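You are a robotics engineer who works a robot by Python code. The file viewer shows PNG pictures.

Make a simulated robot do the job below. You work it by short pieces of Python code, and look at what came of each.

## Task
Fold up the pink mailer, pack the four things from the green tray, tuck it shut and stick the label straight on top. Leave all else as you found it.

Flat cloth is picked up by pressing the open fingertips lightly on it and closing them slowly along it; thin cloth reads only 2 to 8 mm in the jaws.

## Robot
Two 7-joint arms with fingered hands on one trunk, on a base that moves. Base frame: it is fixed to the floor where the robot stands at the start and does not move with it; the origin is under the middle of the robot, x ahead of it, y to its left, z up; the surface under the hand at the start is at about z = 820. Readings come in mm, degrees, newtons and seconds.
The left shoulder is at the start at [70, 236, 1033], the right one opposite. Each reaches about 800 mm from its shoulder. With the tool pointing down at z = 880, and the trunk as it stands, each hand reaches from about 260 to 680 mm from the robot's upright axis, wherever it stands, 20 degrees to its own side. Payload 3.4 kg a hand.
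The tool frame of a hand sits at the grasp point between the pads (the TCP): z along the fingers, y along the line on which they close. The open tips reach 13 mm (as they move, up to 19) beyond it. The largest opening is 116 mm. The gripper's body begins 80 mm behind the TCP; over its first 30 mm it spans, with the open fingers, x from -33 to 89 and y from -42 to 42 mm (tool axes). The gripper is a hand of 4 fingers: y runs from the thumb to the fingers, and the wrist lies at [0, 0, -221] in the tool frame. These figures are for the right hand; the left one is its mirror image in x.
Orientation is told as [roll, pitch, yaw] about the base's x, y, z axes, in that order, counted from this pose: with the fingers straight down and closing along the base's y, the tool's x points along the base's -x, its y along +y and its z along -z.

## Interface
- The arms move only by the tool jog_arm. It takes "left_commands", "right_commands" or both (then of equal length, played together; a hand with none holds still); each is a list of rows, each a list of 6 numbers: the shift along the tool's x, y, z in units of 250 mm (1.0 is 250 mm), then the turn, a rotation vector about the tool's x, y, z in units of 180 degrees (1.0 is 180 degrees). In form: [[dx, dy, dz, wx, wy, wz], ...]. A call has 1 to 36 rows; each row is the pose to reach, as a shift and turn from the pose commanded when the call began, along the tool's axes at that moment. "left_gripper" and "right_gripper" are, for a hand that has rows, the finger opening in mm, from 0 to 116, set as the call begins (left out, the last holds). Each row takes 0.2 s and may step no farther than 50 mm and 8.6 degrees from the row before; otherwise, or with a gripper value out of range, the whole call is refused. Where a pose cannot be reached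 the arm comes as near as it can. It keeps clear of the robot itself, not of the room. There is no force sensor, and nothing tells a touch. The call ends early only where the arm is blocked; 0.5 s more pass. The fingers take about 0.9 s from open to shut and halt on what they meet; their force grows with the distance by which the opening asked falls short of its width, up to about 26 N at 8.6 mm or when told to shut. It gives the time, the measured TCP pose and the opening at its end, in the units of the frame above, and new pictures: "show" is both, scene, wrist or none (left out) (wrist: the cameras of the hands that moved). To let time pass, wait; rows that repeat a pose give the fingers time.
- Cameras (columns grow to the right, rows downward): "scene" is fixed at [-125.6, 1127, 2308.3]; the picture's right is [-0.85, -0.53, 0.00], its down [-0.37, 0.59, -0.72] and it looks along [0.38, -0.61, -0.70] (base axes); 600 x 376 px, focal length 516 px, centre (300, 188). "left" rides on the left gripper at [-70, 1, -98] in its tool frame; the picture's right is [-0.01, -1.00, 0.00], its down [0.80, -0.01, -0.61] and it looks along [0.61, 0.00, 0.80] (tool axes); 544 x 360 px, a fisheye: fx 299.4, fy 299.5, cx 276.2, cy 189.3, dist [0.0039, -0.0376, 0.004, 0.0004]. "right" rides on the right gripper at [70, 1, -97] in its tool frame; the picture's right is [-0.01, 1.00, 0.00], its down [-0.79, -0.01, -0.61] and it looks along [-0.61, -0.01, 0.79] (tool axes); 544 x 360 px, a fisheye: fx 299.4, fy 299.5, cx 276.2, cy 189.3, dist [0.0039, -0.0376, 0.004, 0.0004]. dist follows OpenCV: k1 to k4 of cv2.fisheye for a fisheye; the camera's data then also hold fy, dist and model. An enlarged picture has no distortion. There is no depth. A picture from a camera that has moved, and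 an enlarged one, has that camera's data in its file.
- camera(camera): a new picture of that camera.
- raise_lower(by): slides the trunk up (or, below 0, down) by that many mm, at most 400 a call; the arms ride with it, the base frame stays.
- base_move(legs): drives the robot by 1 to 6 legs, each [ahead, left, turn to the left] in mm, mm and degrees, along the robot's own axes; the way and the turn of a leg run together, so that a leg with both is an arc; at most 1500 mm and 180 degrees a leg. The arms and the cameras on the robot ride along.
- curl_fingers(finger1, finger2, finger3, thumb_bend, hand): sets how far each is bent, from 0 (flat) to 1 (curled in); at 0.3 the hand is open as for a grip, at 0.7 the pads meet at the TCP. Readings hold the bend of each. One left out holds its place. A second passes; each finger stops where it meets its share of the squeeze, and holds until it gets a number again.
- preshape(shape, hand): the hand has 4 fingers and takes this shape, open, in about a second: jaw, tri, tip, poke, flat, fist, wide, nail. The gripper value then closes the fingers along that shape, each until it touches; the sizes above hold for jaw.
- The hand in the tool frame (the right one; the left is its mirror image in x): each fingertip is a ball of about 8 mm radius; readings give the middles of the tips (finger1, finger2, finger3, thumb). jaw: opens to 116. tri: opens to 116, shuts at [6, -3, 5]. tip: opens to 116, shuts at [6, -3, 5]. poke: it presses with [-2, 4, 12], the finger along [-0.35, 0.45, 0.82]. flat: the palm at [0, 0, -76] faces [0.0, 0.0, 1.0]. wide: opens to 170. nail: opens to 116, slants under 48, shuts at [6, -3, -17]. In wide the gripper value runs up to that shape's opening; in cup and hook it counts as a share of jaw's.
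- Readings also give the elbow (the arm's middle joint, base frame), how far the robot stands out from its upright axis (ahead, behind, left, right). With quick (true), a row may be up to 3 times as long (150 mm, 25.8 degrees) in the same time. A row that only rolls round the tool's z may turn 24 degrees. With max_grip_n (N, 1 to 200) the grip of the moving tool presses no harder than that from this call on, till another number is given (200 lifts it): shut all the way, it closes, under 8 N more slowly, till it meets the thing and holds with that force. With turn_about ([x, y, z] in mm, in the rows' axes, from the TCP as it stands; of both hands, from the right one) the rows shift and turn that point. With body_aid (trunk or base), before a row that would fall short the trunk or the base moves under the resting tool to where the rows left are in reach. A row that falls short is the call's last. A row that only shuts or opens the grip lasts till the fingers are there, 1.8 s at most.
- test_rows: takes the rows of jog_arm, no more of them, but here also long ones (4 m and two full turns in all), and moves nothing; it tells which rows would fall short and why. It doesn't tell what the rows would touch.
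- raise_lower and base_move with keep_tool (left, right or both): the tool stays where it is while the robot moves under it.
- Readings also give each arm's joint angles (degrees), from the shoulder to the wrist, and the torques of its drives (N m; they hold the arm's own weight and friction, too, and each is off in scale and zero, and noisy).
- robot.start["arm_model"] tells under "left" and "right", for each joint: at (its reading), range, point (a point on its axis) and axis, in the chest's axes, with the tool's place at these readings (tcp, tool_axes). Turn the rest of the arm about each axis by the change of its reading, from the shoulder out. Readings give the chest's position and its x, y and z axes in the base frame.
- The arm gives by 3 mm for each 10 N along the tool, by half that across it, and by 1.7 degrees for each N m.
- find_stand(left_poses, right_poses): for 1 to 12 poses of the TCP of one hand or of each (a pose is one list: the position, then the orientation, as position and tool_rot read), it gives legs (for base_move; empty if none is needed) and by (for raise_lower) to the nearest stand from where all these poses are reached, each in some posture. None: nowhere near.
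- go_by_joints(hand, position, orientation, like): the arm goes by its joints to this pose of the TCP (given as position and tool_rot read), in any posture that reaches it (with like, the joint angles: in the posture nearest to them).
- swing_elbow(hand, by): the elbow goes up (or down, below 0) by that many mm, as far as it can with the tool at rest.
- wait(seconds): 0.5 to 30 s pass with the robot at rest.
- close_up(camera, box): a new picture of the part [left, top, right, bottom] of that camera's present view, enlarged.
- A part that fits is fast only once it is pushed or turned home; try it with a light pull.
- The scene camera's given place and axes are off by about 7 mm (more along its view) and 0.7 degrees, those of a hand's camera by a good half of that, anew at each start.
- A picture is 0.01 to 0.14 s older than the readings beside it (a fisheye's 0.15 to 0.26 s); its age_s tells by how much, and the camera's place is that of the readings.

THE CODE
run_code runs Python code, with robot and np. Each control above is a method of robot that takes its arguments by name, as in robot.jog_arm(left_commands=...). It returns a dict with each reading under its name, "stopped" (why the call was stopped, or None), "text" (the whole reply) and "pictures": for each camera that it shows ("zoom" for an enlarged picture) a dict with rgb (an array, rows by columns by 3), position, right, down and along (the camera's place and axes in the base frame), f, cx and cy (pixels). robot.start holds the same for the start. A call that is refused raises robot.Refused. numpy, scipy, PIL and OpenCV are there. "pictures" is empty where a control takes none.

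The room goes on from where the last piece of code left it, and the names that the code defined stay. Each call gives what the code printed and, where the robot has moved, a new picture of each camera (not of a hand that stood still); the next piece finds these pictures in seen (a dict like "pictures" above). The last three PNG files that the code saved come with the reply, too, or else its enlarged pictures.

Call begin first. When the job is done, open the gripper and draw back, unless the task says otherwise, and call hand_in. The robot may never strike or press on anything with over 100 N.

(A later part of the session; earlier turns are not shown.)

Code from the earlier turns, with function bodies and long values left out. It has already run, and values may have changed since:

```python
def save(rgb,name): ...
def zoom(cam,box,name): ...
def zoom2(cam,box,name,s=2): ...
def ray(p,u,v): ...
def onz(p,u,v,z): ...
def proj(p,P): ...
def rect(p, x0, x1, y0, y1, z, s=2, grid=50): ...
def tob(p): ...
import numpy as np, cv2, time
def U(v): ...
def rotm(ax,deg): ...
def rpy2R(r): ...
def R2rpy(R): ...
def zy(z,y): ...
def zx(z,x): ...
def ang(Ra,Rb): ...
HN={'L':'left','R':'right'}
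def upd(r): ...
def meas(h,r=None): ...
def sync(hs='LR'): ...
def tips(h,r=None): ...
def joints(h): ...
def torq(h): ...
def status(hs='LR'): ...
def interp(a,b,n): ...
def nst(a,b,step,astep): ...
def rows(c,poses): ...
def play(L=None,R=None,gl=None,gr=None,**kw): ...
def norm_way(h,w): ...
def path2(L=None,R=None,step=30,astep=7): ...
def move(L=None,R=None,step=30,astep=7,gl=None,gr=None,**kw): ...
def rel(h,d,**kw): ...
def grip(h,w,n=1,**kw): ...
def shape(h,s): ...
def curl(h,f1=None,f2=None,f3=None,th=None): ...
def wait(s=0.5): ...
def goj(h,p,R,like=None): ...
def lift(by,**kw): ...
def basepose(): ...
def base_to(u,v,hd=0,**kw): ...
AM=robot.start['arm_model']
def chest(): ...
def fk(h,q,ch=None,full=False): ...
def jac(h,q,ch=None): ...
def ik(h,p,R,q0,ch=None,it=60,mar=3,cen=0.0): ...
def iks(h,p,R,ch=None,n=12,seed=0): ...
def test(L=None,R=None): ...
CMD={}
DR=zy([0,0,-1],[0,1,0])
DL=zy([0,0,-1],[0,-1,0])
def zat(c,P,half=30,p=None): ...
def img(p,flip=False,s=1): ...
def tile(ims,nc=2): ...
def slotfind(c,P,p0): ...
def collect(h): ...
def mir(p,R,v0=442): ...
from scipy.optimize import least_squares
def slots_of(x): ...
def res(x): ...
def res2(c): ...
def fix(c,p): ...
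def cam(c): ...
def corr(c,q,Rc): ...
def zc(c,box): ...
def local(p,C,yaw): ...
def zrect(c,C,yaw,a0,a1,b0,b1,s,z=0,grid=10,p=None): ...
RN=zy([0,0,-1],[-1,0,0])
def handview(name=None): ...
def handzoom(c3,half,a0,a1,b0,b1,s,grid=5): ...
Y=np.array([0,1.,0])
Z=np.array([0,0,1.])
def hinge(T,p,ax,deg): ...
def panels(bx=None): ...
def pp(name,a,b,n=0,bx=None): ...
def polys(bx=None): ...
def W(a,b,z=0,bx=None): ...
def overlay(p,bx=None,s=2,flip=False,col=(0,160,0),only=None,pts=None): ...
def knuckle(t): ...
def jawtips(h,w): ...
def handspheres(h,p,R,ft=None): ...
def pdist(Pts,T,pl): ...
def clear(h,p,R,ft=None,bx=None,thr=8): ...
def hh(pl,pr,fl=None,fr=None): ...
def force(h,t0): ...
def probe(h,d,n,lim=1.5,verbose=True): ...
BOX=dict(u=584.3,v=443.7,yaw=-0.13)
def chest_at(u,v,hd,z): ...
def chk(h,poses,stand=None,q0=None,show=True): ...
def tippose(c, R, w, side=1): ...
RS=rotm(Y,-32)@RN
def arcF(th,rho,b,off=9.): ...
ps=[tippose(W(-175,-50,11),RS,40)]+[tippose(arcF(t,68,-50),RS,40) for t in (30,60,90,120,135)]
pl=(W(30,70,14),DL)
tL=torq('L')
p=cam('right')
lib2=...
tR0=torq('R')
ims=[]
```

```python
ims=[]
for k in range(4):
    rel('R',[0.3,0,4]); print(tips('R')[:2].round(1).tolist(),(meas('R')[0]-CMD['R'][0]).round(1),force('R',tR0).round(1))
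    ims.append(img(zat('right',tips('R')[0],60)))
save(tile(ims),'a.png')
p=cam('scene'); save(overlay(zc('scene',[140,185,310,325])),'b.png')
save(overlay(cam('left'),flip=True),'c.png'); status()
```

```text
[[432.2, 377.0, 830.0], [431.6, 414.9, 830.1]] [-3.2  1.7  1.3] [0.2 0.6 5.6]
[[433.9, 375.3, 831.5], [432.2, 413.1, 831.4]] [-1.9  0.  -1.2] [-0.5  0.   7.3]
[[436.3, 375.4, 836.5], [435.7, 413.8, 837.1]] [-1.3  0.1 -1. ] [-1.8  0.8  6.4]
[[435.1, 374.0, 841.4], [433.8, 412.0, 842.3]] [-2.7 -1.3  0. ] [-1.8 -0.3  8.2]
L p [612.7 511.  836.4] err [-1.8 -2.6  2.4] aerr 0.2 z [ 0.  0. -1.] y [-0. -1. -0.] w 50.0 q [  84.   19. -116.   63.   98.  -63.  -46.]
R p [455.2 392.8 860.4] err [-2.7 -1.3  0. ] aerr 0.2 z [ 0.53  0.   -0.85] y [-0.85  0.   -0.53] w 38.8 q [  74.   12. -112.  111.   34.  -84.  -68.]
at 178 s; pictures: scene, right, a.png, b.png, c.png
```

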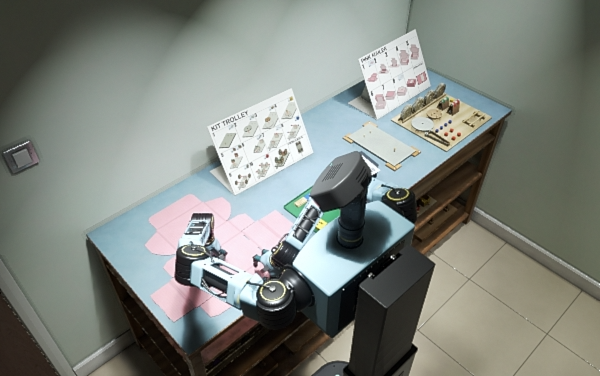

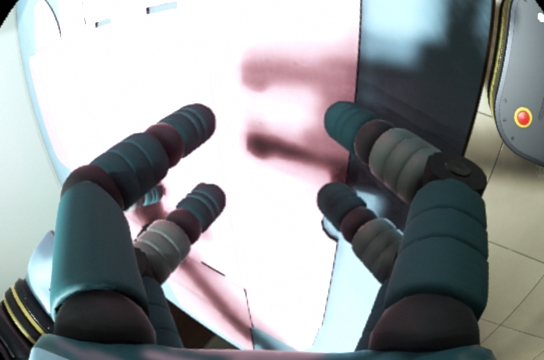

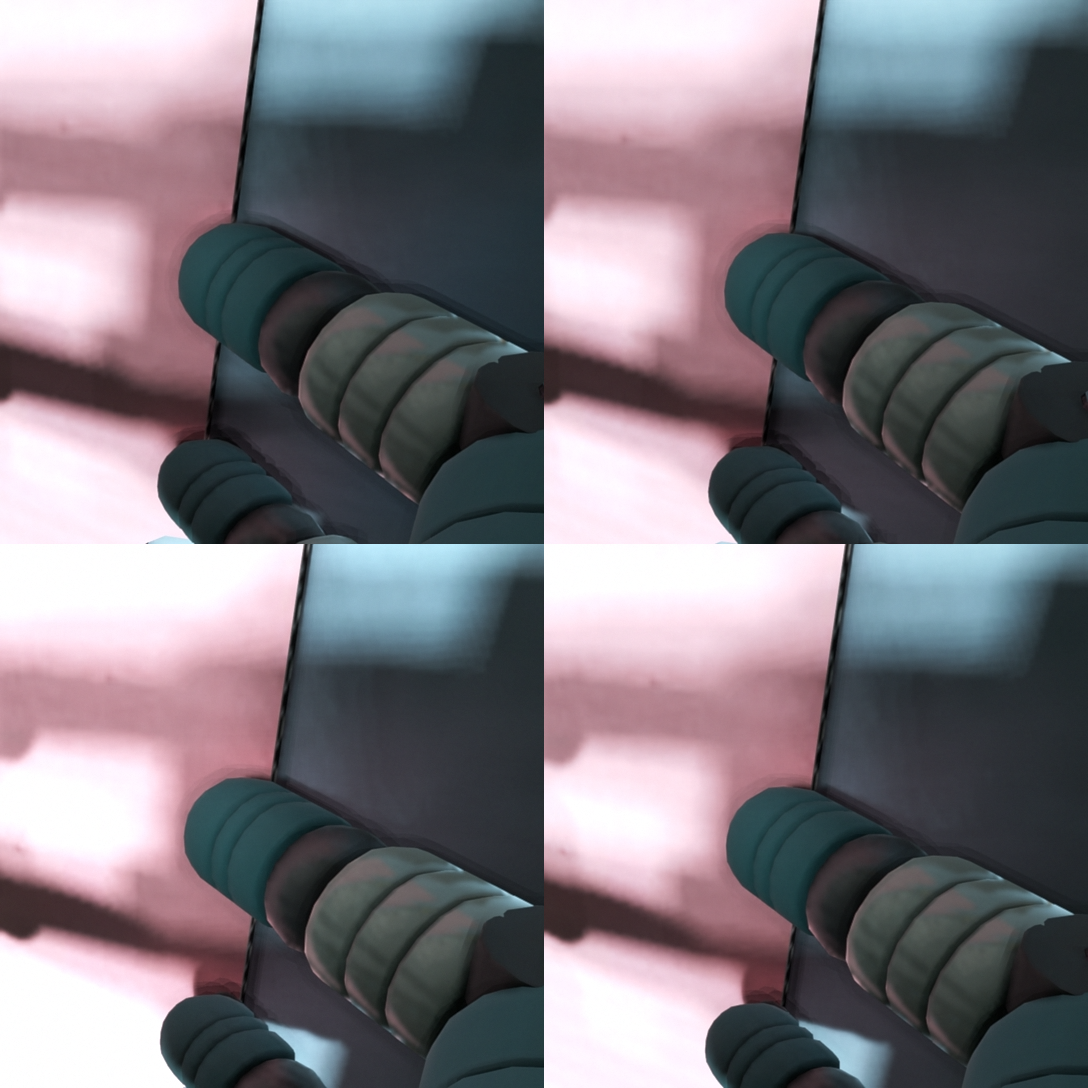

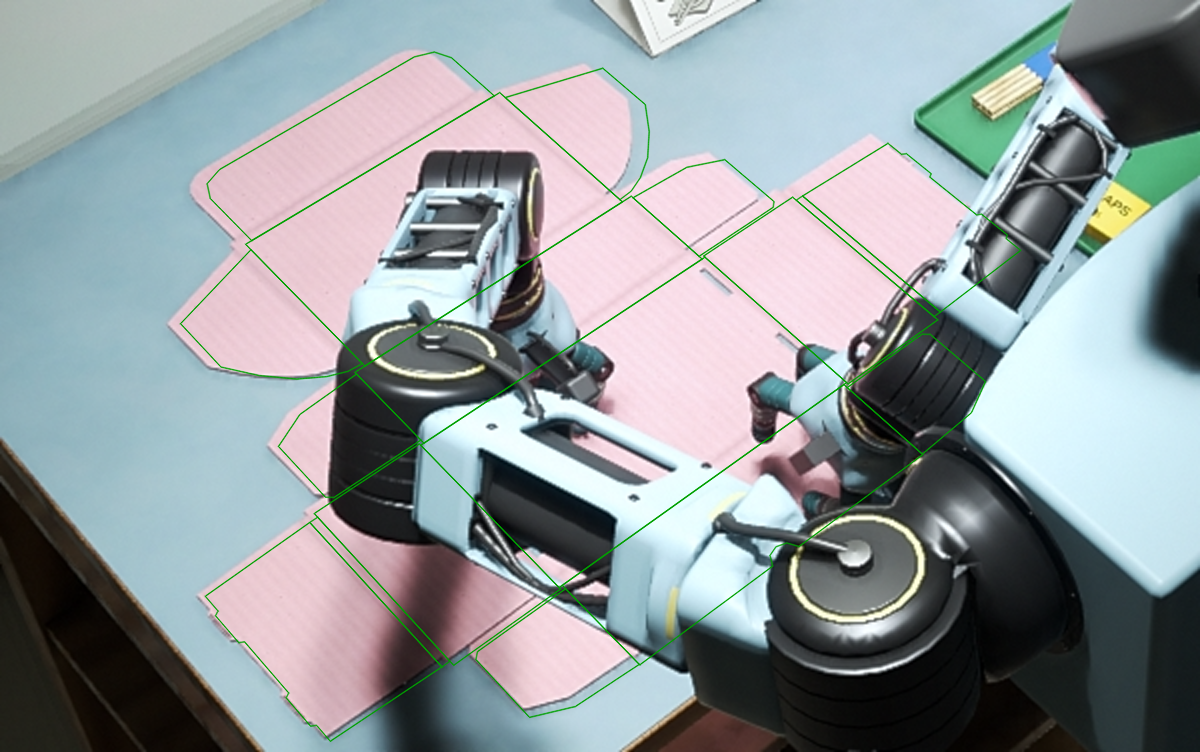

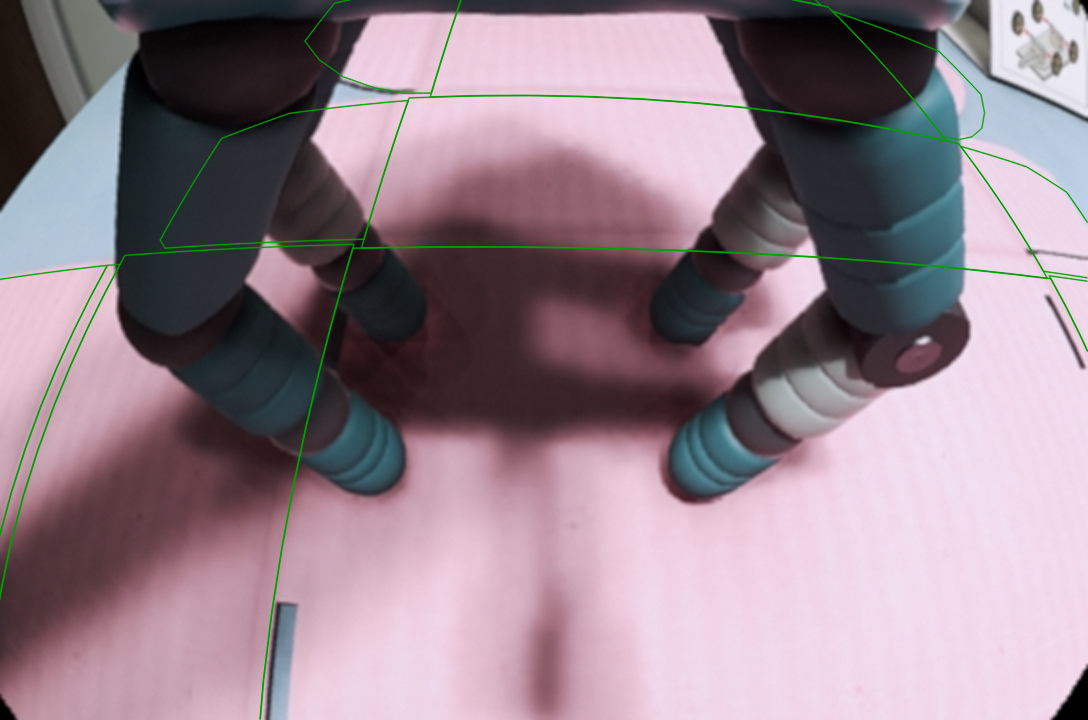

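```python
from scipy.ndimage import map_coordinates, gaussian_filter
lib3=r'''
def pinkmap(p):
    im=gaussian_filter(np.asarray(p['rgb']).astype(float),(0.7,0.7,0)); s=im.sum(-1)+40
    c=(im[...,0]-im[...,1])/s
    c=np.where(im.min(-1)>245,0.03,c)
    return np.clip(c/0.025,-1,1)
def edgepts(bx,only=None,ds=8):
    out=[]
    for k,(T,pl) in panels(bx).items():
        if only and k not in only: continue
        for i in range(len(pl)):
            A=np.array(pl[i],float);Bq=np.array(pl[(i+1)%len(pl)],float); L=np.linalg.norm(Bq-A); n=int(L/ds)
            for j in range(n): out.append((k,A+(Bq-A)*(j+.5)/n,(Bq-A)/L))
    return out
def fitbox(ps,keys,bx=None,only=None,rng=(25,12,6,4),verbose=True):
    bx=dict(bx or BOX); E=edgepts(bx,only); names=np.array([e[0] for e in E]); Q=np.array([list(e[1])+[0] for e in E]); Dd=np.array([list(e[2])+[0] for e in E])
    def P3(b,Qq):
        Pn=panels(b); o=np.zeros_like(Qq)
        for k in set(names): m=names==k; o[m]=Qq[m]@Pn[k][0][0].T+Pn[k][0][1]
        return o
    maps=[pinkmap(p) for p in ps]
    for rg in rng:
        M=[]
        for p,pm in zip(ps,maps):
            H,Wd=pm.shape; mask=np.zeros((H,Wd),np.uint8)
            for k,Qp in polys(bx).items():
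                D=np.concatenate([np.linspace(Qp[i],Qp[(i+1)%len(Qp)],8) for i in range(len(Qp))])
                if ((D-p['position'])@p['along']).min()<5: continue
                uv=proj(p,D)
                if np.abs(uv).max()<9000: cv2.fillPoly(mask,[np.round(uv).astype(np.int32)],1)
            mask=cv2.morphologyEx(mask,cv2.MORPH_CLOSE,np.ones((3,3)))
            A=P3(bx,Q); uv=proj(p,A); t=proj(p,P3(bx,Q+Dd))-uv; t/=np.linalg.norm(t,axis=1,keepdims=True)+1e-9; nn=np.stack([t[:,1],-t[:,0]],1)
            sc=np.linalg.norm(A-p['position'],axis=1)/p['f']
            mm=lambda q:map_coordinates(mask,[q[:,1],q[:,0]],order=0,mode='constant',cval=2)
            m1=mm(uv+3*nn); m2=mm(uv-3*nn); ok=(m1+m2==1)&((A-p['position'])@p['along']>5); nn[m1==1]*=-1
            for i in np.where(ok)[0]:
                r=max(3,rg/sc[i]); ts=np.arange(-r-3,r+3.01,0.5); q=uv[i]+ts[:,None]*nn[i]
                if q.min()<0 or q[:,0].max()>Wd-1 or q[:,1].max()>H-1: continue
                pr=map_coordinates(pm,[q[:,1],q[:,0]],order=1); g=np.convolve(pr,np.r_[-np.ones(5),0,np.ones(5)]/5,'valid'); j=(g-0.3*np.abs(ts[5:-5])/r).argmax()
                if g[j]>1.1: M.append((p,i,uv[i]+ts[5:-5][j]*nn[i],nn[i],sc[i]))
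        if len(M)<6: print('few edges',len(M)); return bx
        x0=np.array([bx.get(k,820.8 if k=='z' else 0.) for k in keys],float)
        def res(x):
            A=P3(dict(bx,**dict(zip(keys,x))),Q); UV={id(p):proj(p,A) for p in ps}
            return np.r_[[(UV[id(p)][i]-q)@n*s for p,i,q,n,s in M],(x-x0)*0.05]
        s=least_squares(res,x0,loss='cauchy',f_scale=max(1.0,rg/5)); bx.update({k:round(float(v),2) for k,v in zip(keys,s.x)})
    if verbose:
        r=res(s.x)[:len(M)]; print('fit',{k:bx[k] for k in keys},'n',len(M),'med %.2f'%np.median(np.abs(r)),'inl %.2f'%(np.abs(r)<2).mean())
    return bx
def sview(bx=None,m=15):
    p=cam('scene'); uv=proj(p,np.concatenate(list(polys(bx).values()))); lo=uv.min(0)-m; hi=uv.max(0)+m
    return zc('scene',[max(lo[0],0),max(lo[1],0),min(hi[0],600),min(hi[1],376)])
def fspose(h,p,R): return (np.array(p,float),R)
'''
open('lib3.py','w').write(lib3); exec(lib3)
pz=sview(); BOX=fitbox([pz],['u','v','yaw'])
move(L=(W(35,45,45),rotm(Z,BOX['yaw'])@DL),R=tippose(W(-180,-70,30),RS,40),step=15)
grip('L',116,4); wait(); tL=torq('L'); eL=meas('L')[0]-CMD['L'][0]
RS2=rotm(Z,BOX['yaw'])@rotm(Y,-52)@RN
pr=tippose(W(-175,-70,16),RS2,40)
chk('R',[pr]); print(clear('R',*pr,40))
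for t in (90,120,135):
    p=tippose(arcF(t,66,-70),RS2,40); print(t,clear('R',*p,40,dict(BOX,F=t)),hh((W(35,45,12),DL),p,116,40))
move(L=(W(35,45,18),None),R=pr,step=12); move(L=(W(35,45,8.5),None),step=3); wait(); print(force('L',tL)); status()
pz=sview(); BOX=fitbox([pz],['u','v','yaw']); save(overlay(pz),'a.png')
```

```text
fit {'u': 594.57, 'v': 446.06, 'yaw': 0.97} n 192 med 0.68 inl 0.97
R [434. 373. 861.] e 0 0 q [ 32.  21. -92. 116. -21. -94. -90.] mar 21 d 355 wrist/chest [ 198.   -6. -236.] elb [ 266.   66. 1007.]
[]
90 ['F-tip0 -0'] (66, 'cam', 'tip2')
120 ['F-tip0 -0'] (54, 'prox0', 'tip2')
135 ['F-tip0 -0'] (43, 'prox0', 'tip2')
[ -0.06157515  -0.2064643  -13.44973398]
L p [627.4 490.2 834.2] err [-1.4 -1.5  5.7] aerr 0.3 z [-0.01 -0.   -1.  ] y [ 0.02 -1.    0.  ] w 116.2 q [  81.   13. -112.   53.   98.  -65.  -49.]
R p [433.4 373.2 860.4] err [-0.7 -0.1 -0.7] aerr 0.4 z [ 0.79  0.01 -0.61] y [-0.61 -0.01 -0.79] w 38.8 q [  71.    8. -125.  116.   10.  -98.  -54.]
fit {'u': 594.35, 'v': 445.69, 'yaw': 1.01} n 221 med 0.68 inl 0.96
at 184 s; pictures: scene, right, left, a.png
```

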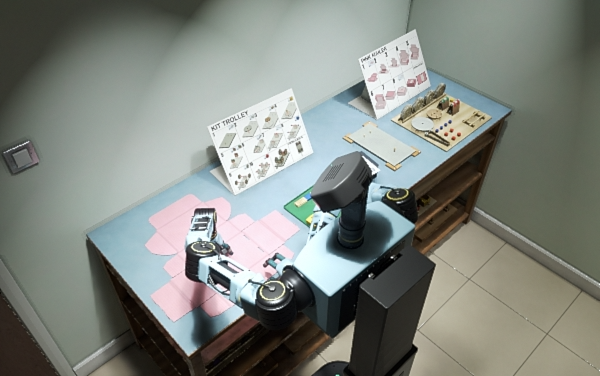

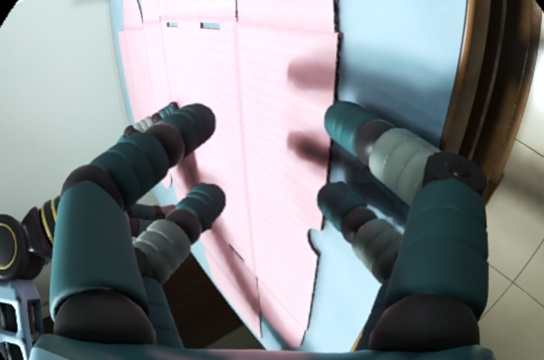

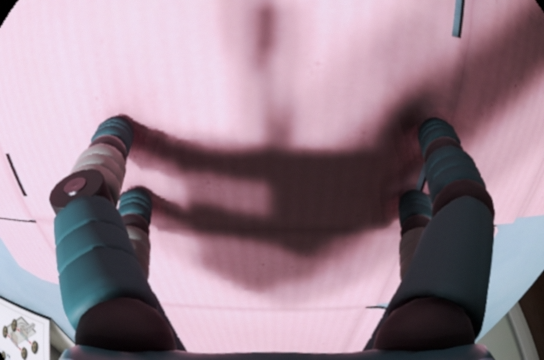

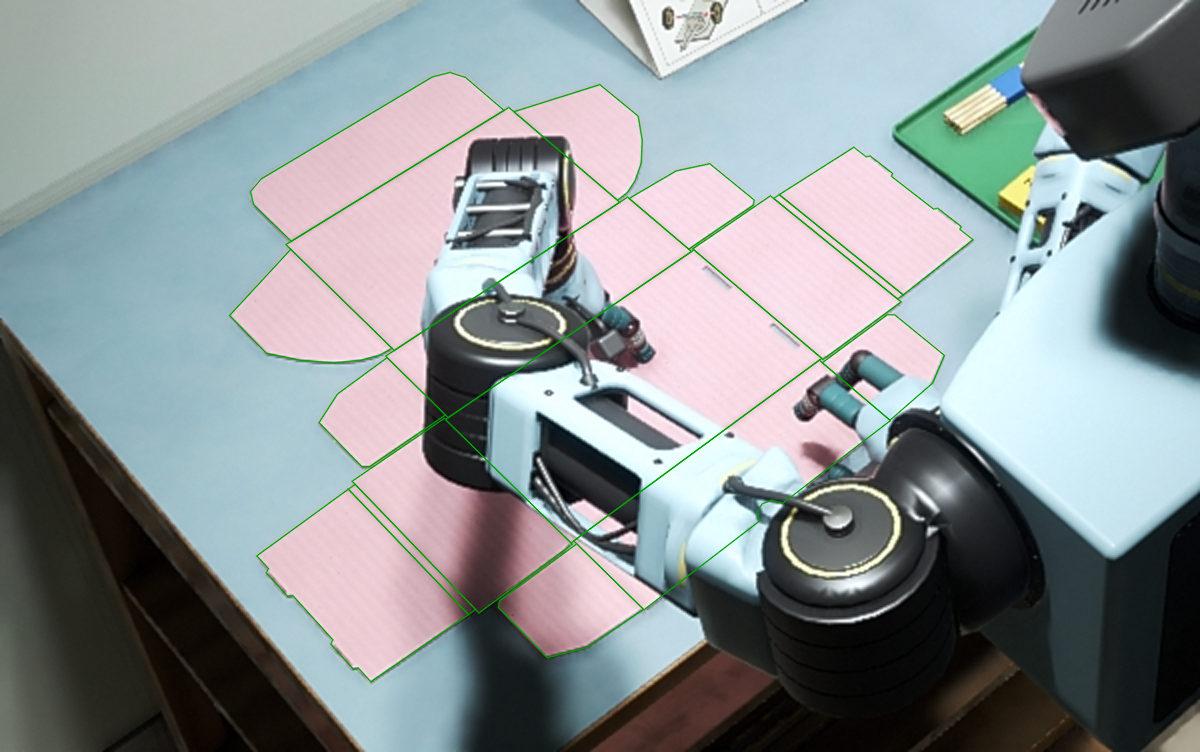

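```python
def loc(P): return (np.asarray(P)-W(0,0,0))@rotm(Z,BOX['yaw'])
tR0=torq('R')
move(R=tippose(W(-175,-70,6.5),RS2,40),step=3); wait(); print(loc(tips('R')[:2]).round(1).tolist(),force('R',tR0).round(1))
ims=[]
for a in (-166,-162,-159,-156,-153,-150):
    move(R=tippose(W(a,-70,6.5),RS2,40),step=3); F=force('R',tR0); print(a,loc(tips('R')[:2]).round(1).tolist(),(meas('R')[0]-CMD['R'][0]).round(1),F.round(1))
    ims.append(img(zat('right',tips('R')[0],60)))
    if abs(F[0])>9: break
save(tile(ims[-4:]),'a.png')
pz=sview(); BOX=fitbox([pz],['u','v','yaw'])
```

```text
[[-176.6, -89.4, 7.4], [-176.0, -52.1, 7.0]] [-0.6 -1.5 -1.4]
-166 [[-169.1, -89.3, 6.9], [-169.9, -51.3, 7.5]] [-3.1  0.1  0.9] [ 2.7  0.4 -4.5]
-162 [[-166.4, -90.1, 8.6], [-164.6, -51.3, 9.1]] [-3.1 -0.6  2. ] [ 3.5  0.3 -4.4]
-159 [[-164.3, -90.8, 7.3], [-164.4, -51.9, 7.9]] [-4.4 -1.1  1.8] [ 5.3 -1.  -3.7]
-156 [[-161.8, -90.5, 7.2], [-161.9, -51.6, 7.9]] [-4.8 -0.9  1.7] [ 8.   1.1 -4.1]
-153 [[-160.3, -89.2, 7.0], [-160.0, -50.9, 8.7]] [-6.6 -0.6  1.2] [ 9.7  3.2 -5.1]
fit {'u': 598.18, 'v': 446.26, 'yaw': 1.58} n 222 med 0.65 inl 0.95
at 190 s; pictures: scene, right, a.png
```

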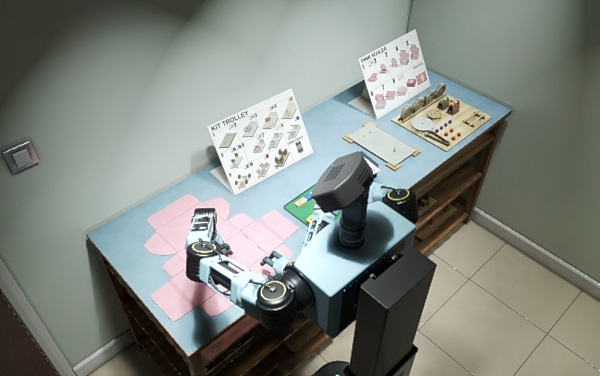

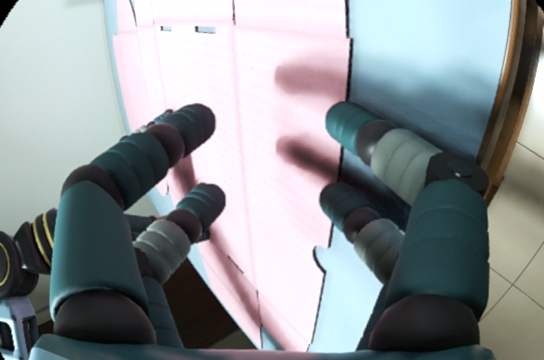

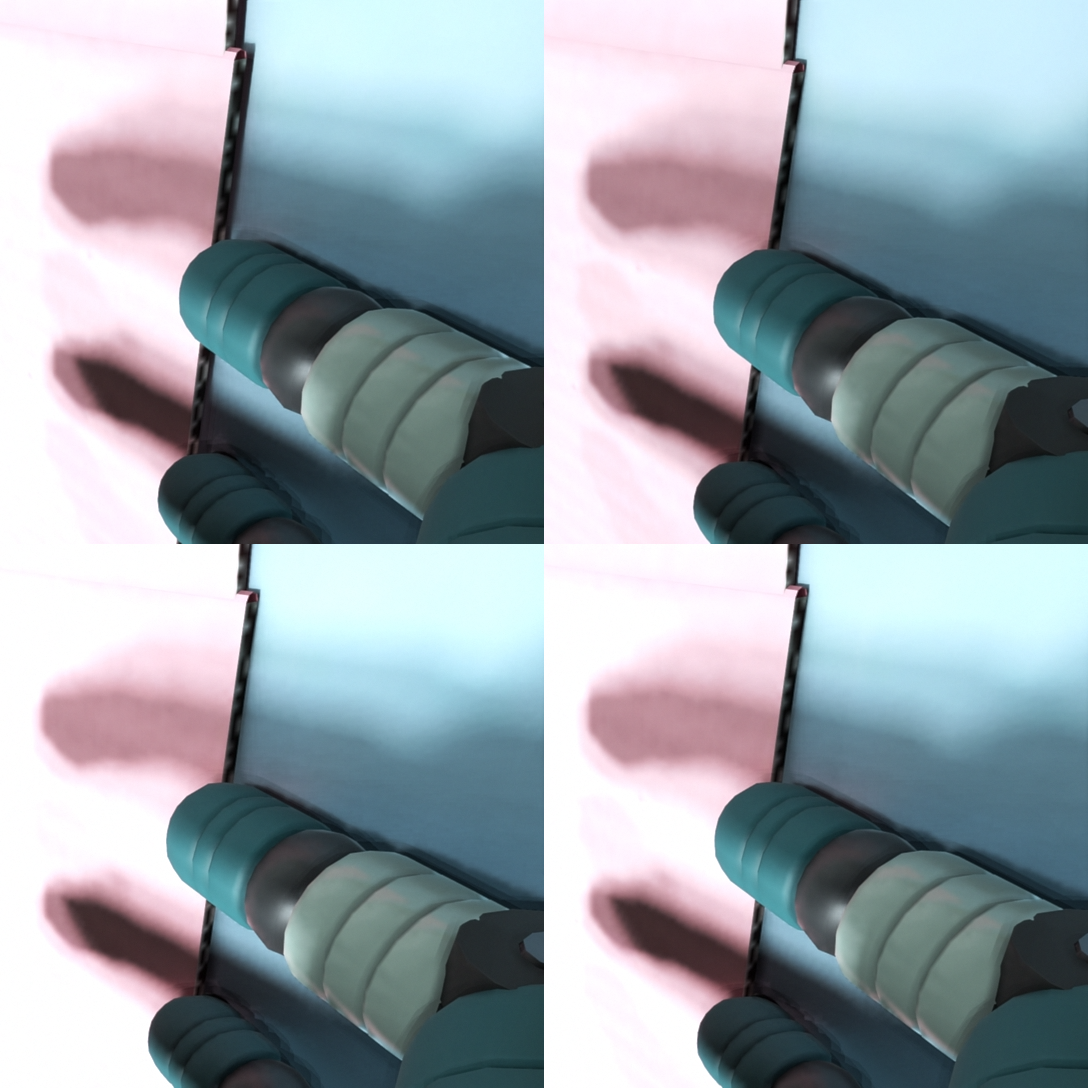

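```python
ims=[]
for k in range(4):
    rel('R',[0.0 if k<2 else 0.7,0,4.5]); print(loc(tips('R')[:2]).round(1).tolist(),(meas('R')[0]-CMD['R'][0]).round(1),force('R',tR0).round(1))
    ims.append(img(zat('right',tips('R')[0],80)))
save(tile(ims),'a.png')
```

```text
[[-163.2, -88.9, 9.5], [-163.0, -50.6, 8.1]] [-3.9 -0.4 -0.1] [ 5.9  2.  -0.4]
[[-160.4, -87.9, 15.6], [-162.4, -50.5, 12.5]] [-3.5 -0.3 -0.2] [3.8 1.  2.7]
[[-157.0, -88.1, 21.1], [-154.9, -50.0, 24.5]] [-0.2 -0.2  1.1] [ 0.3  0.5 -0. ]
[[-158.9, -88.3, 25.8], [-158.5, -50.4, 26.0]] [-2.9 -0.6  1.3] [ 1.2  1.  -0.9]
at 193 s; pictures: scene, right, a.png
```

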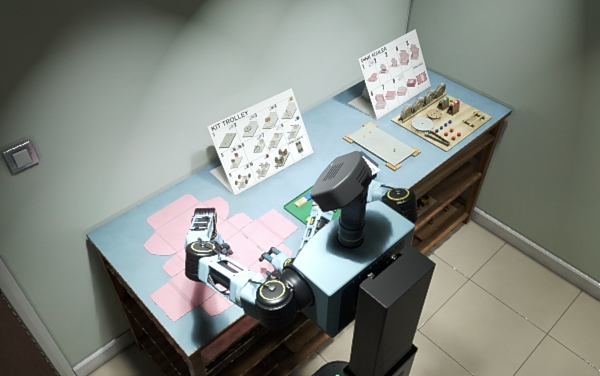

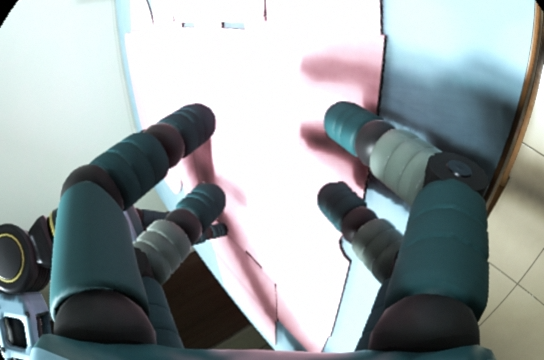

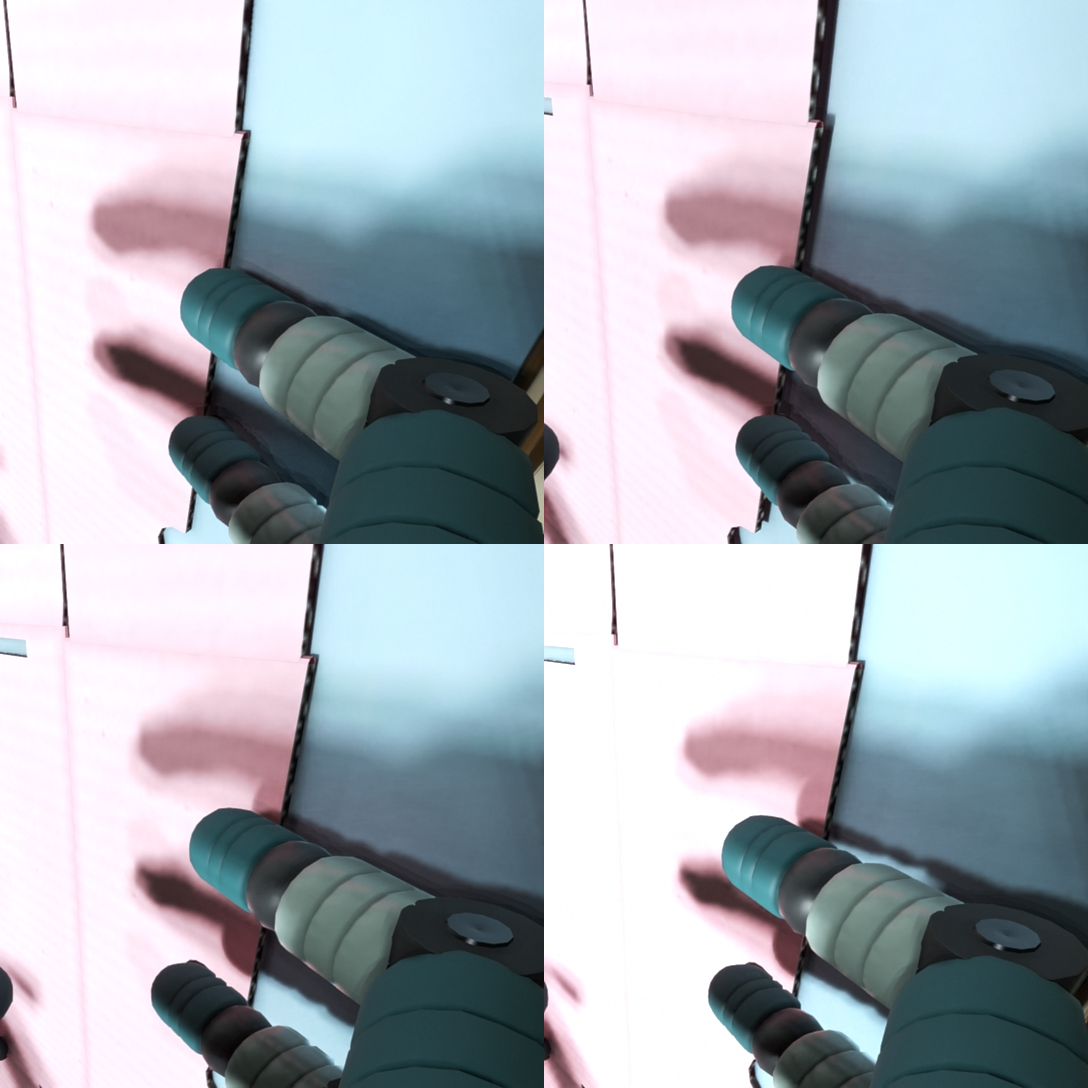

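```python
move(R=(CMD['R'][0]+[0,-20,60],None),L=(CMD['L'][0]+[0,0,2.5],None),step=15)
print(force('L',tL)); 
# drag by backing the whole robot away, the left pads on the floor panel
u0,v0,h0=basepose()
r=upd(robot.base_move(legs=[[-105,0,0]])); print(r['stopped'],basepose())
sync('R'); pl=meas('L'); print(pl[0],CMD['L'][0],force('L',tL))
CMD['L']=(CMD['L'][0]+np.array([basepose()[0]-u0,basepose()[1]-v0,0]),rotm(Z,basepose()[2]-h0)@CMD['L'][1])
BOX['u']-=105
pz=sview(); BOX=fitbox([pz],['u','v','yaw'],rng=(40,25,12,6,4)); save(overlay(pz),'a.png'); status()
```

```text
[ -1.9897211    1.21911095 -10.8156338 ]
None (np.float64(-47.39608291103898), np.float64(383.0745506095255), np.float64(-0.5))
[522.33090342 491.02736923 834.4       ] [628.80318454 491.6460623  831.        ] [  0.59000114  -0.53643903 -12.0778697 ]
fit {'u': 561.4, 'v': 445.78, 'yaw': 2.97} n 228 med 0.62 inl 0.98
L p [522.3 491.  834.4] err [ 4.1 -2.7  3.4] aerr 0.2 z [ 0.  0. -1.] y [ 0.02 -1.    0.  ] w 115.6 q [  81.   13. -112.   53.   98.  -65.  -49.]
R p [348.2 355.4 931.6] err [0. 0. 0.] aerr 0.0 z [ 0.79  0.01 -0.61] y [-0.61 -0.01 -0.79] w 39.2 q [  80.   16. -119.  127.   17.  -99.  -59.]
at 197 s; pictures: scene, right, left, a.png
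```

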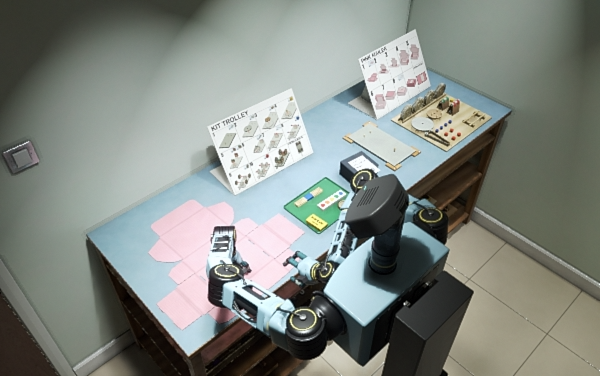

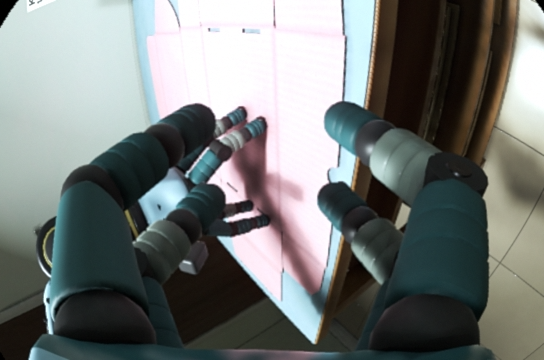

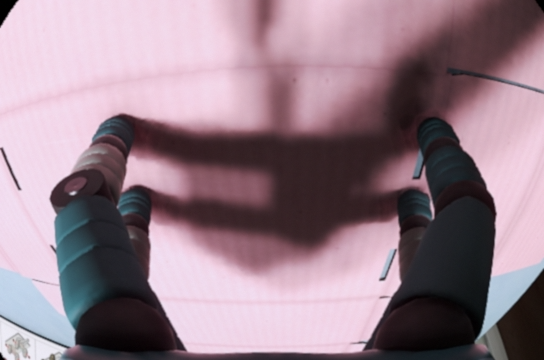

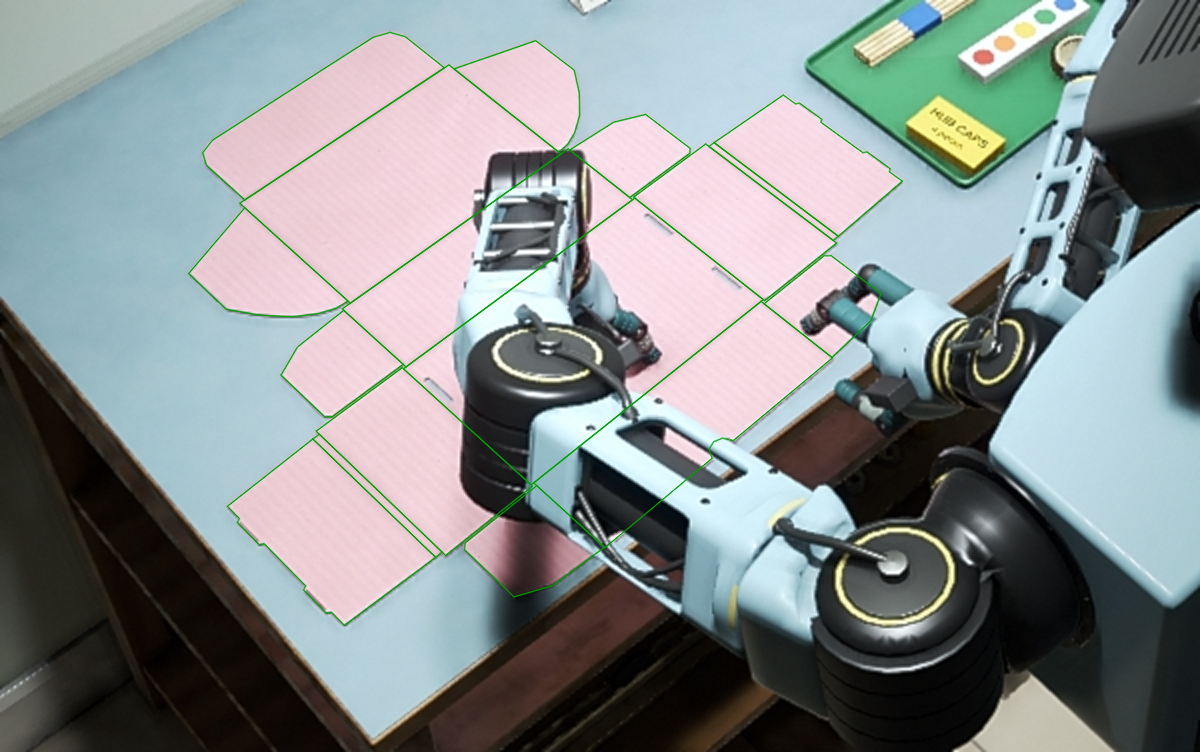

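```python
rel('L',[0,0,25]); sync('L')
move(R=([400,250,960],rotm(Y,-32)@RN))
lift(-60)
RL=rotm(Z,BOX['yaw'])@DL
pl=(W(20,30,35),RL); chk('L',[pl])
move(L=pl); wait(); tL=torq('L')
for zz in (12,7):
    move(L=(np.r_[CMD['L'][0][:2],820+zz],None),step=4); wait(); print('F',force('L',tL).round(1))
    a=meas('L')[0]; b0=BOX['u']
    rel('L',[-30,0,0],step=2); print('F',force('L',tL).round(1),(meas('L')[0]-a).round(1))
    BOX['u']-=20; pz=sview(); BOX=fitbox([pz],['u','v','yaw']); print('moved',BOX['u']-b0)
save(overlay(pz),'a.png'); status()
```

```text
L [580. 477. 855.] e 5 0 q [ 77.  -4. -79.  17.  74. -80. -66.] mar 15 d 579 wrist/chest [ 620.  104. -113.] elb [ 287.  562. 1134.]
F [ 1.3  0.8 -5.4]
F [ 1.5 -1.1 -1.8] [-31.   -0.8  -0.4]
fit {'u': 564.4, 'v': 444.11, 'yaw': 3.28} n 229 med 0.69 inl 0.97
moved 3.0
F [  4.3  -1.8 -15.1]
F [ -0.   -4.1 -19. ] [-30.    1.1   0.4]
fit {'u': 556.94, 'v': 444.25, 'yaw': 3.3} n 227 med 0.73 inl 1.00
moved -7.459999999999923
L p [515.1 478.8 834.1] err [-4.7  2.   7.1] aerr 0.7 z [ 0.01 -0.   -1.  ] y [ 0.05 -1.    0.  ] w 115.8 q [  94.   13. -124.   63.  110.  -62.  -42.]
R p [400.  250.8 910.8] err [-2.6  0.7  1. ] aerr 0.1 z [ 0.53 -0.   -0.85] y [-0.85  0.   -0.53] w 39.2 q [  95.   45. -113.  130.   46.  -73.  -84.]
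at 214 s; pictures: scene, right, left, a.png
```

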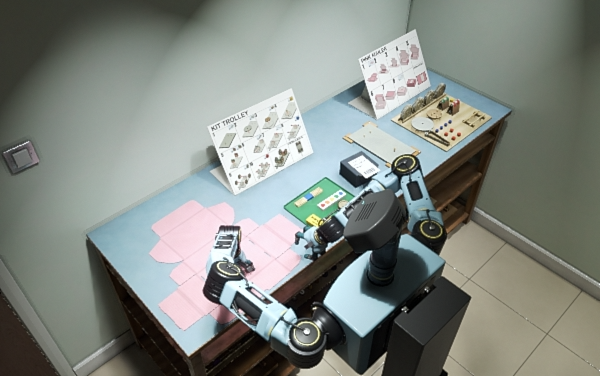

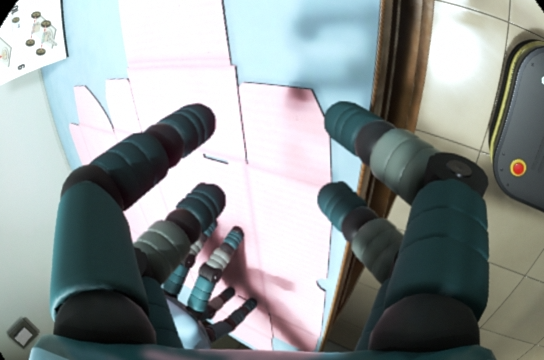

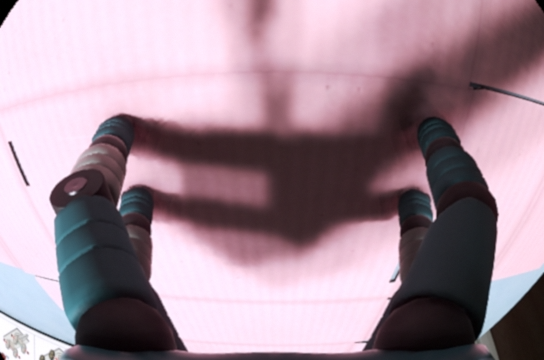

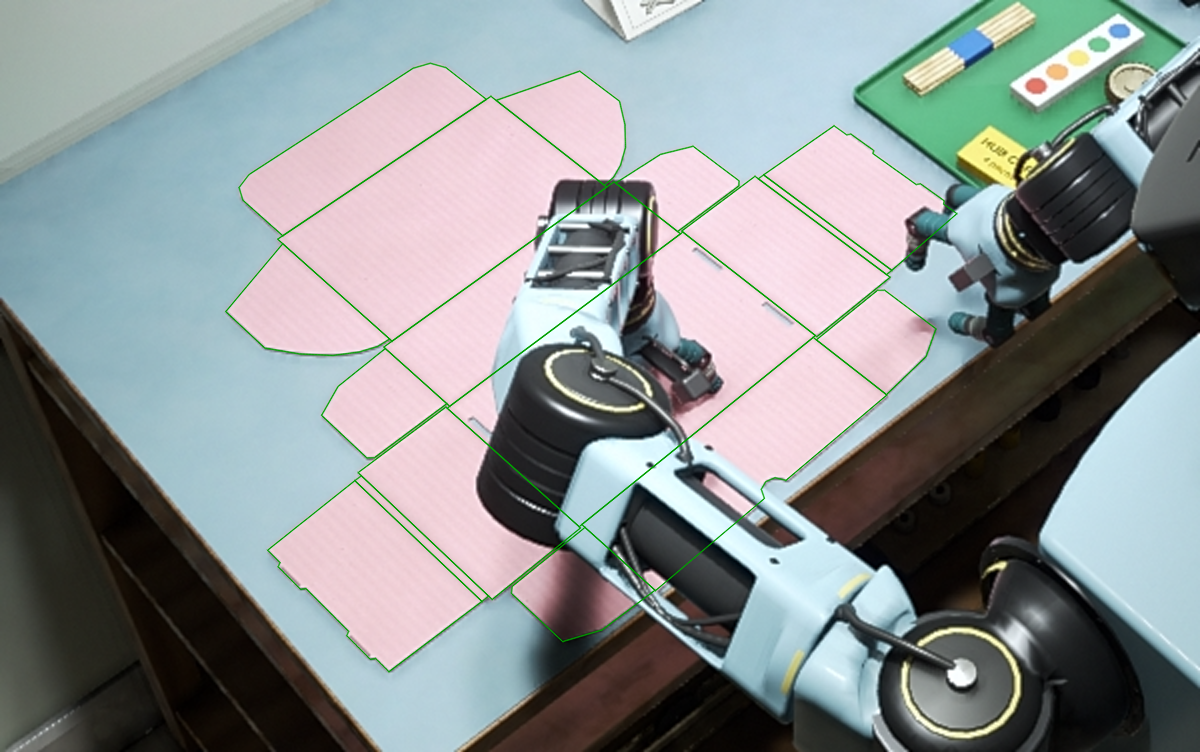

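```python
rel('L',[0,0,50]); sync()
move(L=([480,640,920],DL),R=([480,220,920],DR),gl=24,gr=24,step=40)
base_to(85,444); print(basepose())
def ori(R): return rotm(Z,BOX['yaw'])@R
move(L=(W(110,250,45),ori(DL)),R=(W(110,-250,45),ori(DR)),step=40)
move(L=(W(110,250,20),None),R=(W(110,-250,20),None),step=10); wait(); tL=torq('L'); tR0=torq('R'); status()
move(L=(W(110,250,13.5),None),R=(W(110,-250,13.5),None),step=3); wait(); status(); print(force('L',tL),force('R',tR0))
u1=492
tb=dict(BOX,u=u1,yaw=0)
move(L=[(W(97,250,13.5),None),(W(97,250,13.5,tb),DL)],R=[(W(97,-250,13.5),None),(W(97,-250,13.5,tb),DR)],step=5); status(); print(force('L',tL),force('R',tR0))
pz=sview(tb); BOX=fitbox([pz],['u','v','yaw'],tb,rng=(40,25,12,6,4)); save(overlay(pz),'a.png')
```

```text
(np.float64(85.09530304704339), np.float64(440.8329495390877), np.float64(-0.6000000000000014))
L p [652.4 700.8 840.8] err [0.  0.6 0.8] aerr 0.4 z [ 0.  0. -1.] y [ 0.05 -1.   -0.  ] w 23.6 q [  95.   35. -124.   69.  106.  -63.  -57.]
R p [680.5 200.1 841.6] err [-0.6 -0.9  1.6] aerr 0.2 z [ 0.  0. -1.] y [-0.05  1.    0.  ] w 24.3 q [ 77.  28. -92.  54.  85. -77. -67.]
L p [651.9 699.6 834.1] err [-0.5 -0.6  0.6] aerr 0.4 z [ 0.  0. -1.] y [ 0.05 -1.   -0.  ] w 23.6 q [  94.   34. -123.   68.  105.  -62.  -57.]
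R p [680.1 198.  834.9] err [-1.1 -3.   1.4] aerr 0.2 z [ 0.  0. -1.] y [-0.05  1.    0.  ] w 24.3 q [ 76.  28. -92.  52.  85. -76. -68.]
[ 0.32230362 -0.34780122 -0.37057876] [ 0.43366133  0.16354065 -0.49577234]
L p [587.3 693.8 833.2] err [-1.7 -0.5 -0.3] aerr 0.2 z [ 0.  0. -1.] y [-0. -1. -0.] w 24.2 q [  98.   46. -124.   90.   95.  -61.  -47.]
R p [589.  193.  833.7] err [ 0.  -1.3  0.2] aerr 0.2 z [ 0.  0. -1.] y [0. 1. 0.] w 24.8 q [ 78.  48. -96.  89.  82. -74. -48.]
[ 0.69004988 -2.81767735 -5.31796253] [ 1.0231407   1.57343815 -3.78281169]
fit {'u': 494.35, 'v': 443.74, 'yaw': 0.31} n 133 med 0.13 inl 0.91
at 229 s; pictures: scene, right, left, a.png
```

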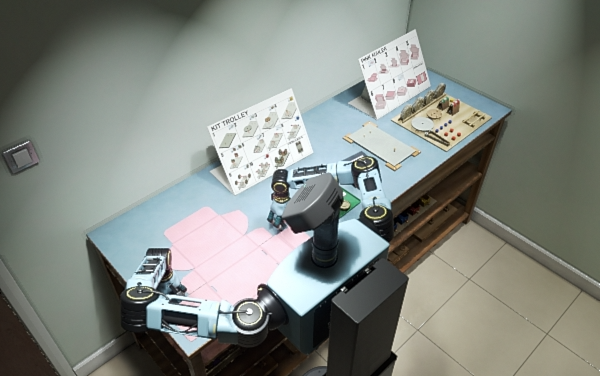

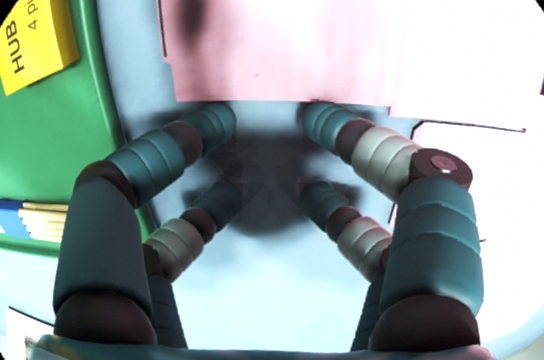

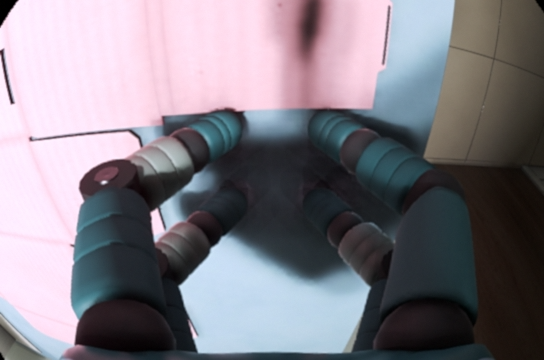

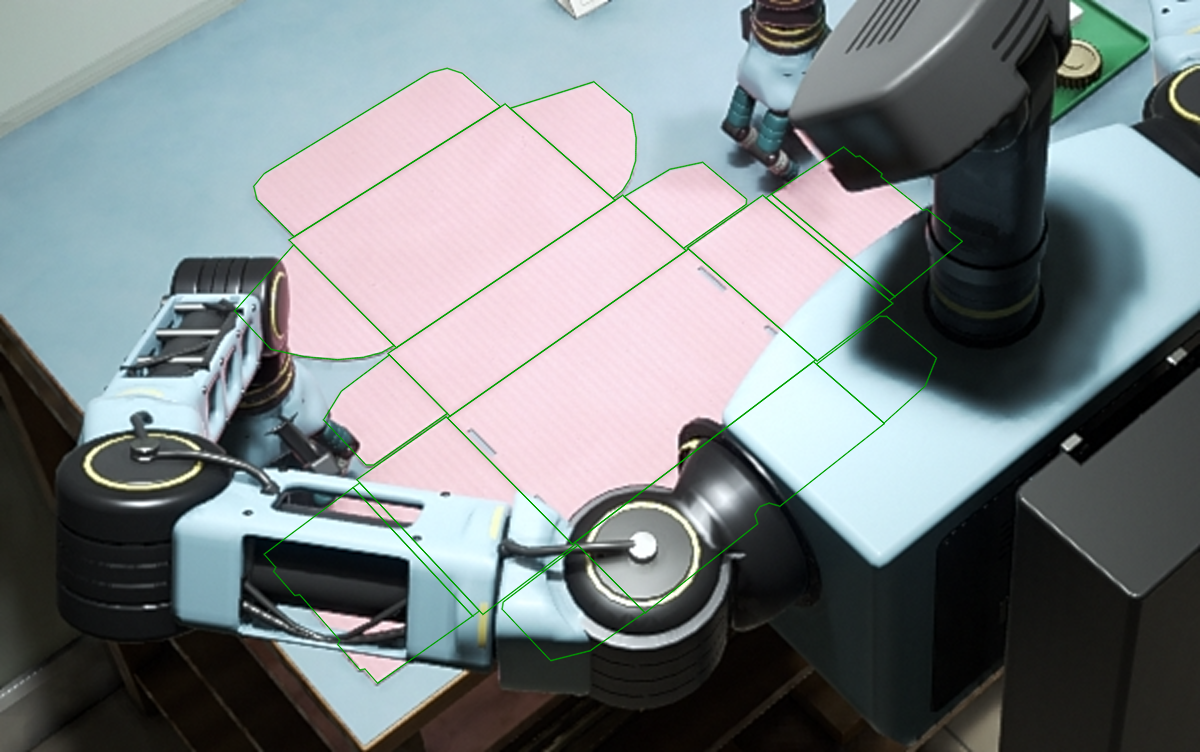

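```python
move(L=(CMD['L'][0]+[5,0,80],None),R=(CMD['R'][0]+[5,0,110],None),step=25)
base_to(-35,380); print(basepose())
RS2=ori(rotm(Y,-52)@RN)
p0=tippose(W(-185,-70,60),RS2,40); p1=tippose(W(-185,-70,-16),RS2,40); p2=tippose(W(-142,-70,-16),RS2,40)
chk('R',[p0,p1,p2]); chk('L',[(W(35,45,12),ori(DL))])
move(L=(W(35,45,60),ori(DL)),R=p0,gl=116,gr=40,step=35)
move(L=(W(35,45,20),None),R=p1,step=20); wait(); tL=torq('L')
move(L=(W(35,45,9),None),R=p2,step=8); wait(); tR0=torq('R'); print(force('L',tL)); status()
ims=[]
for th in (15,30,45,60,75,90):
    move(R=[tippose(arcF(t,66,-70),RS2,40) for t in np.linspace(th-15,th,3)],step=8)
    print(th,force('R',tR0).round(1),(meas('R')[0]-CMD['R'][0]).round(1))
BOX['F']=90
pz=sview(); save(overlay(pz),'a.png'); save(overlay(cam('right')),'b.png')
```

```text
(np.float64(-34.20486641014261), np.float64(383.34251931381715), np.float64(-0.40000000000000036))
R [323. 373. 905.] e 0 0 q [  93.    1. -123.  131.   33. -102.  -42.] mar 13 d 295 wrist/chest [ 179.   -7. -147.] elb [ 312.  159. 1186.]
R [323. 373. 829.] e 0 0 q [  46.   19. -106.  120.  -11. -103.  -78.] mar 12 d 339 wrist/chest [ 179.   -7. -223.] elb [225.  78. 997.]
R [366. 373. 829.] e 0 0 q [  23.   21.  -80.  116.  -25.  -90. -101.] mar 25 d 356 wrist/chest [ 222.   -7. -222.] elb [144.  72. 945.]
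L [529. 489. 832.] e 0 0 q [ 74.  19. -89.  62.  78. -79. -46.] mar 36 d 524 wrist/chest [ 559.  111. -134.] elb [ 296.  676. 1115.]
[  0.07439934  -1.88185799 -10.65377458]
L p [531.  489.3 834.3] err [1.9 0.4 5.3] aerr 0.2 z [ 0.  0. -1.] y [ 0.01 -1.    0.  ] w 114.8 q [  88.   16. -115.   62.  101.  -66.  -45.]
R p [364.8 374.  829.2] err [-1.2  1.   0.1] aerr 0.4 z [ 0.79 -0.   -0.61] y [-0.61 -0.   -0.79] w 39.8 q [  82.    3. -131.  116.   20.  -93.  -45.]
15 [-0.2  0.9  1. ] [ 0.2  1.5 -0.4]
30 [2.9 0.8 3.2] [ 1.1 -1.3 -0.2]
45 [4.6 2.7 4. ] [ 0.2 -1.9 -1.1]
60 [4.8 1.9 3.9] [-0.8 -1.4  0.9]
75 [5.1 1.9 4.5] [-0.8 -1.6  0.1]
90 [5.8 1.4 3. ] [-0.5 -0.3  0.9]
at 252 s; pictures: scene, right, left, a.png, b.png
```

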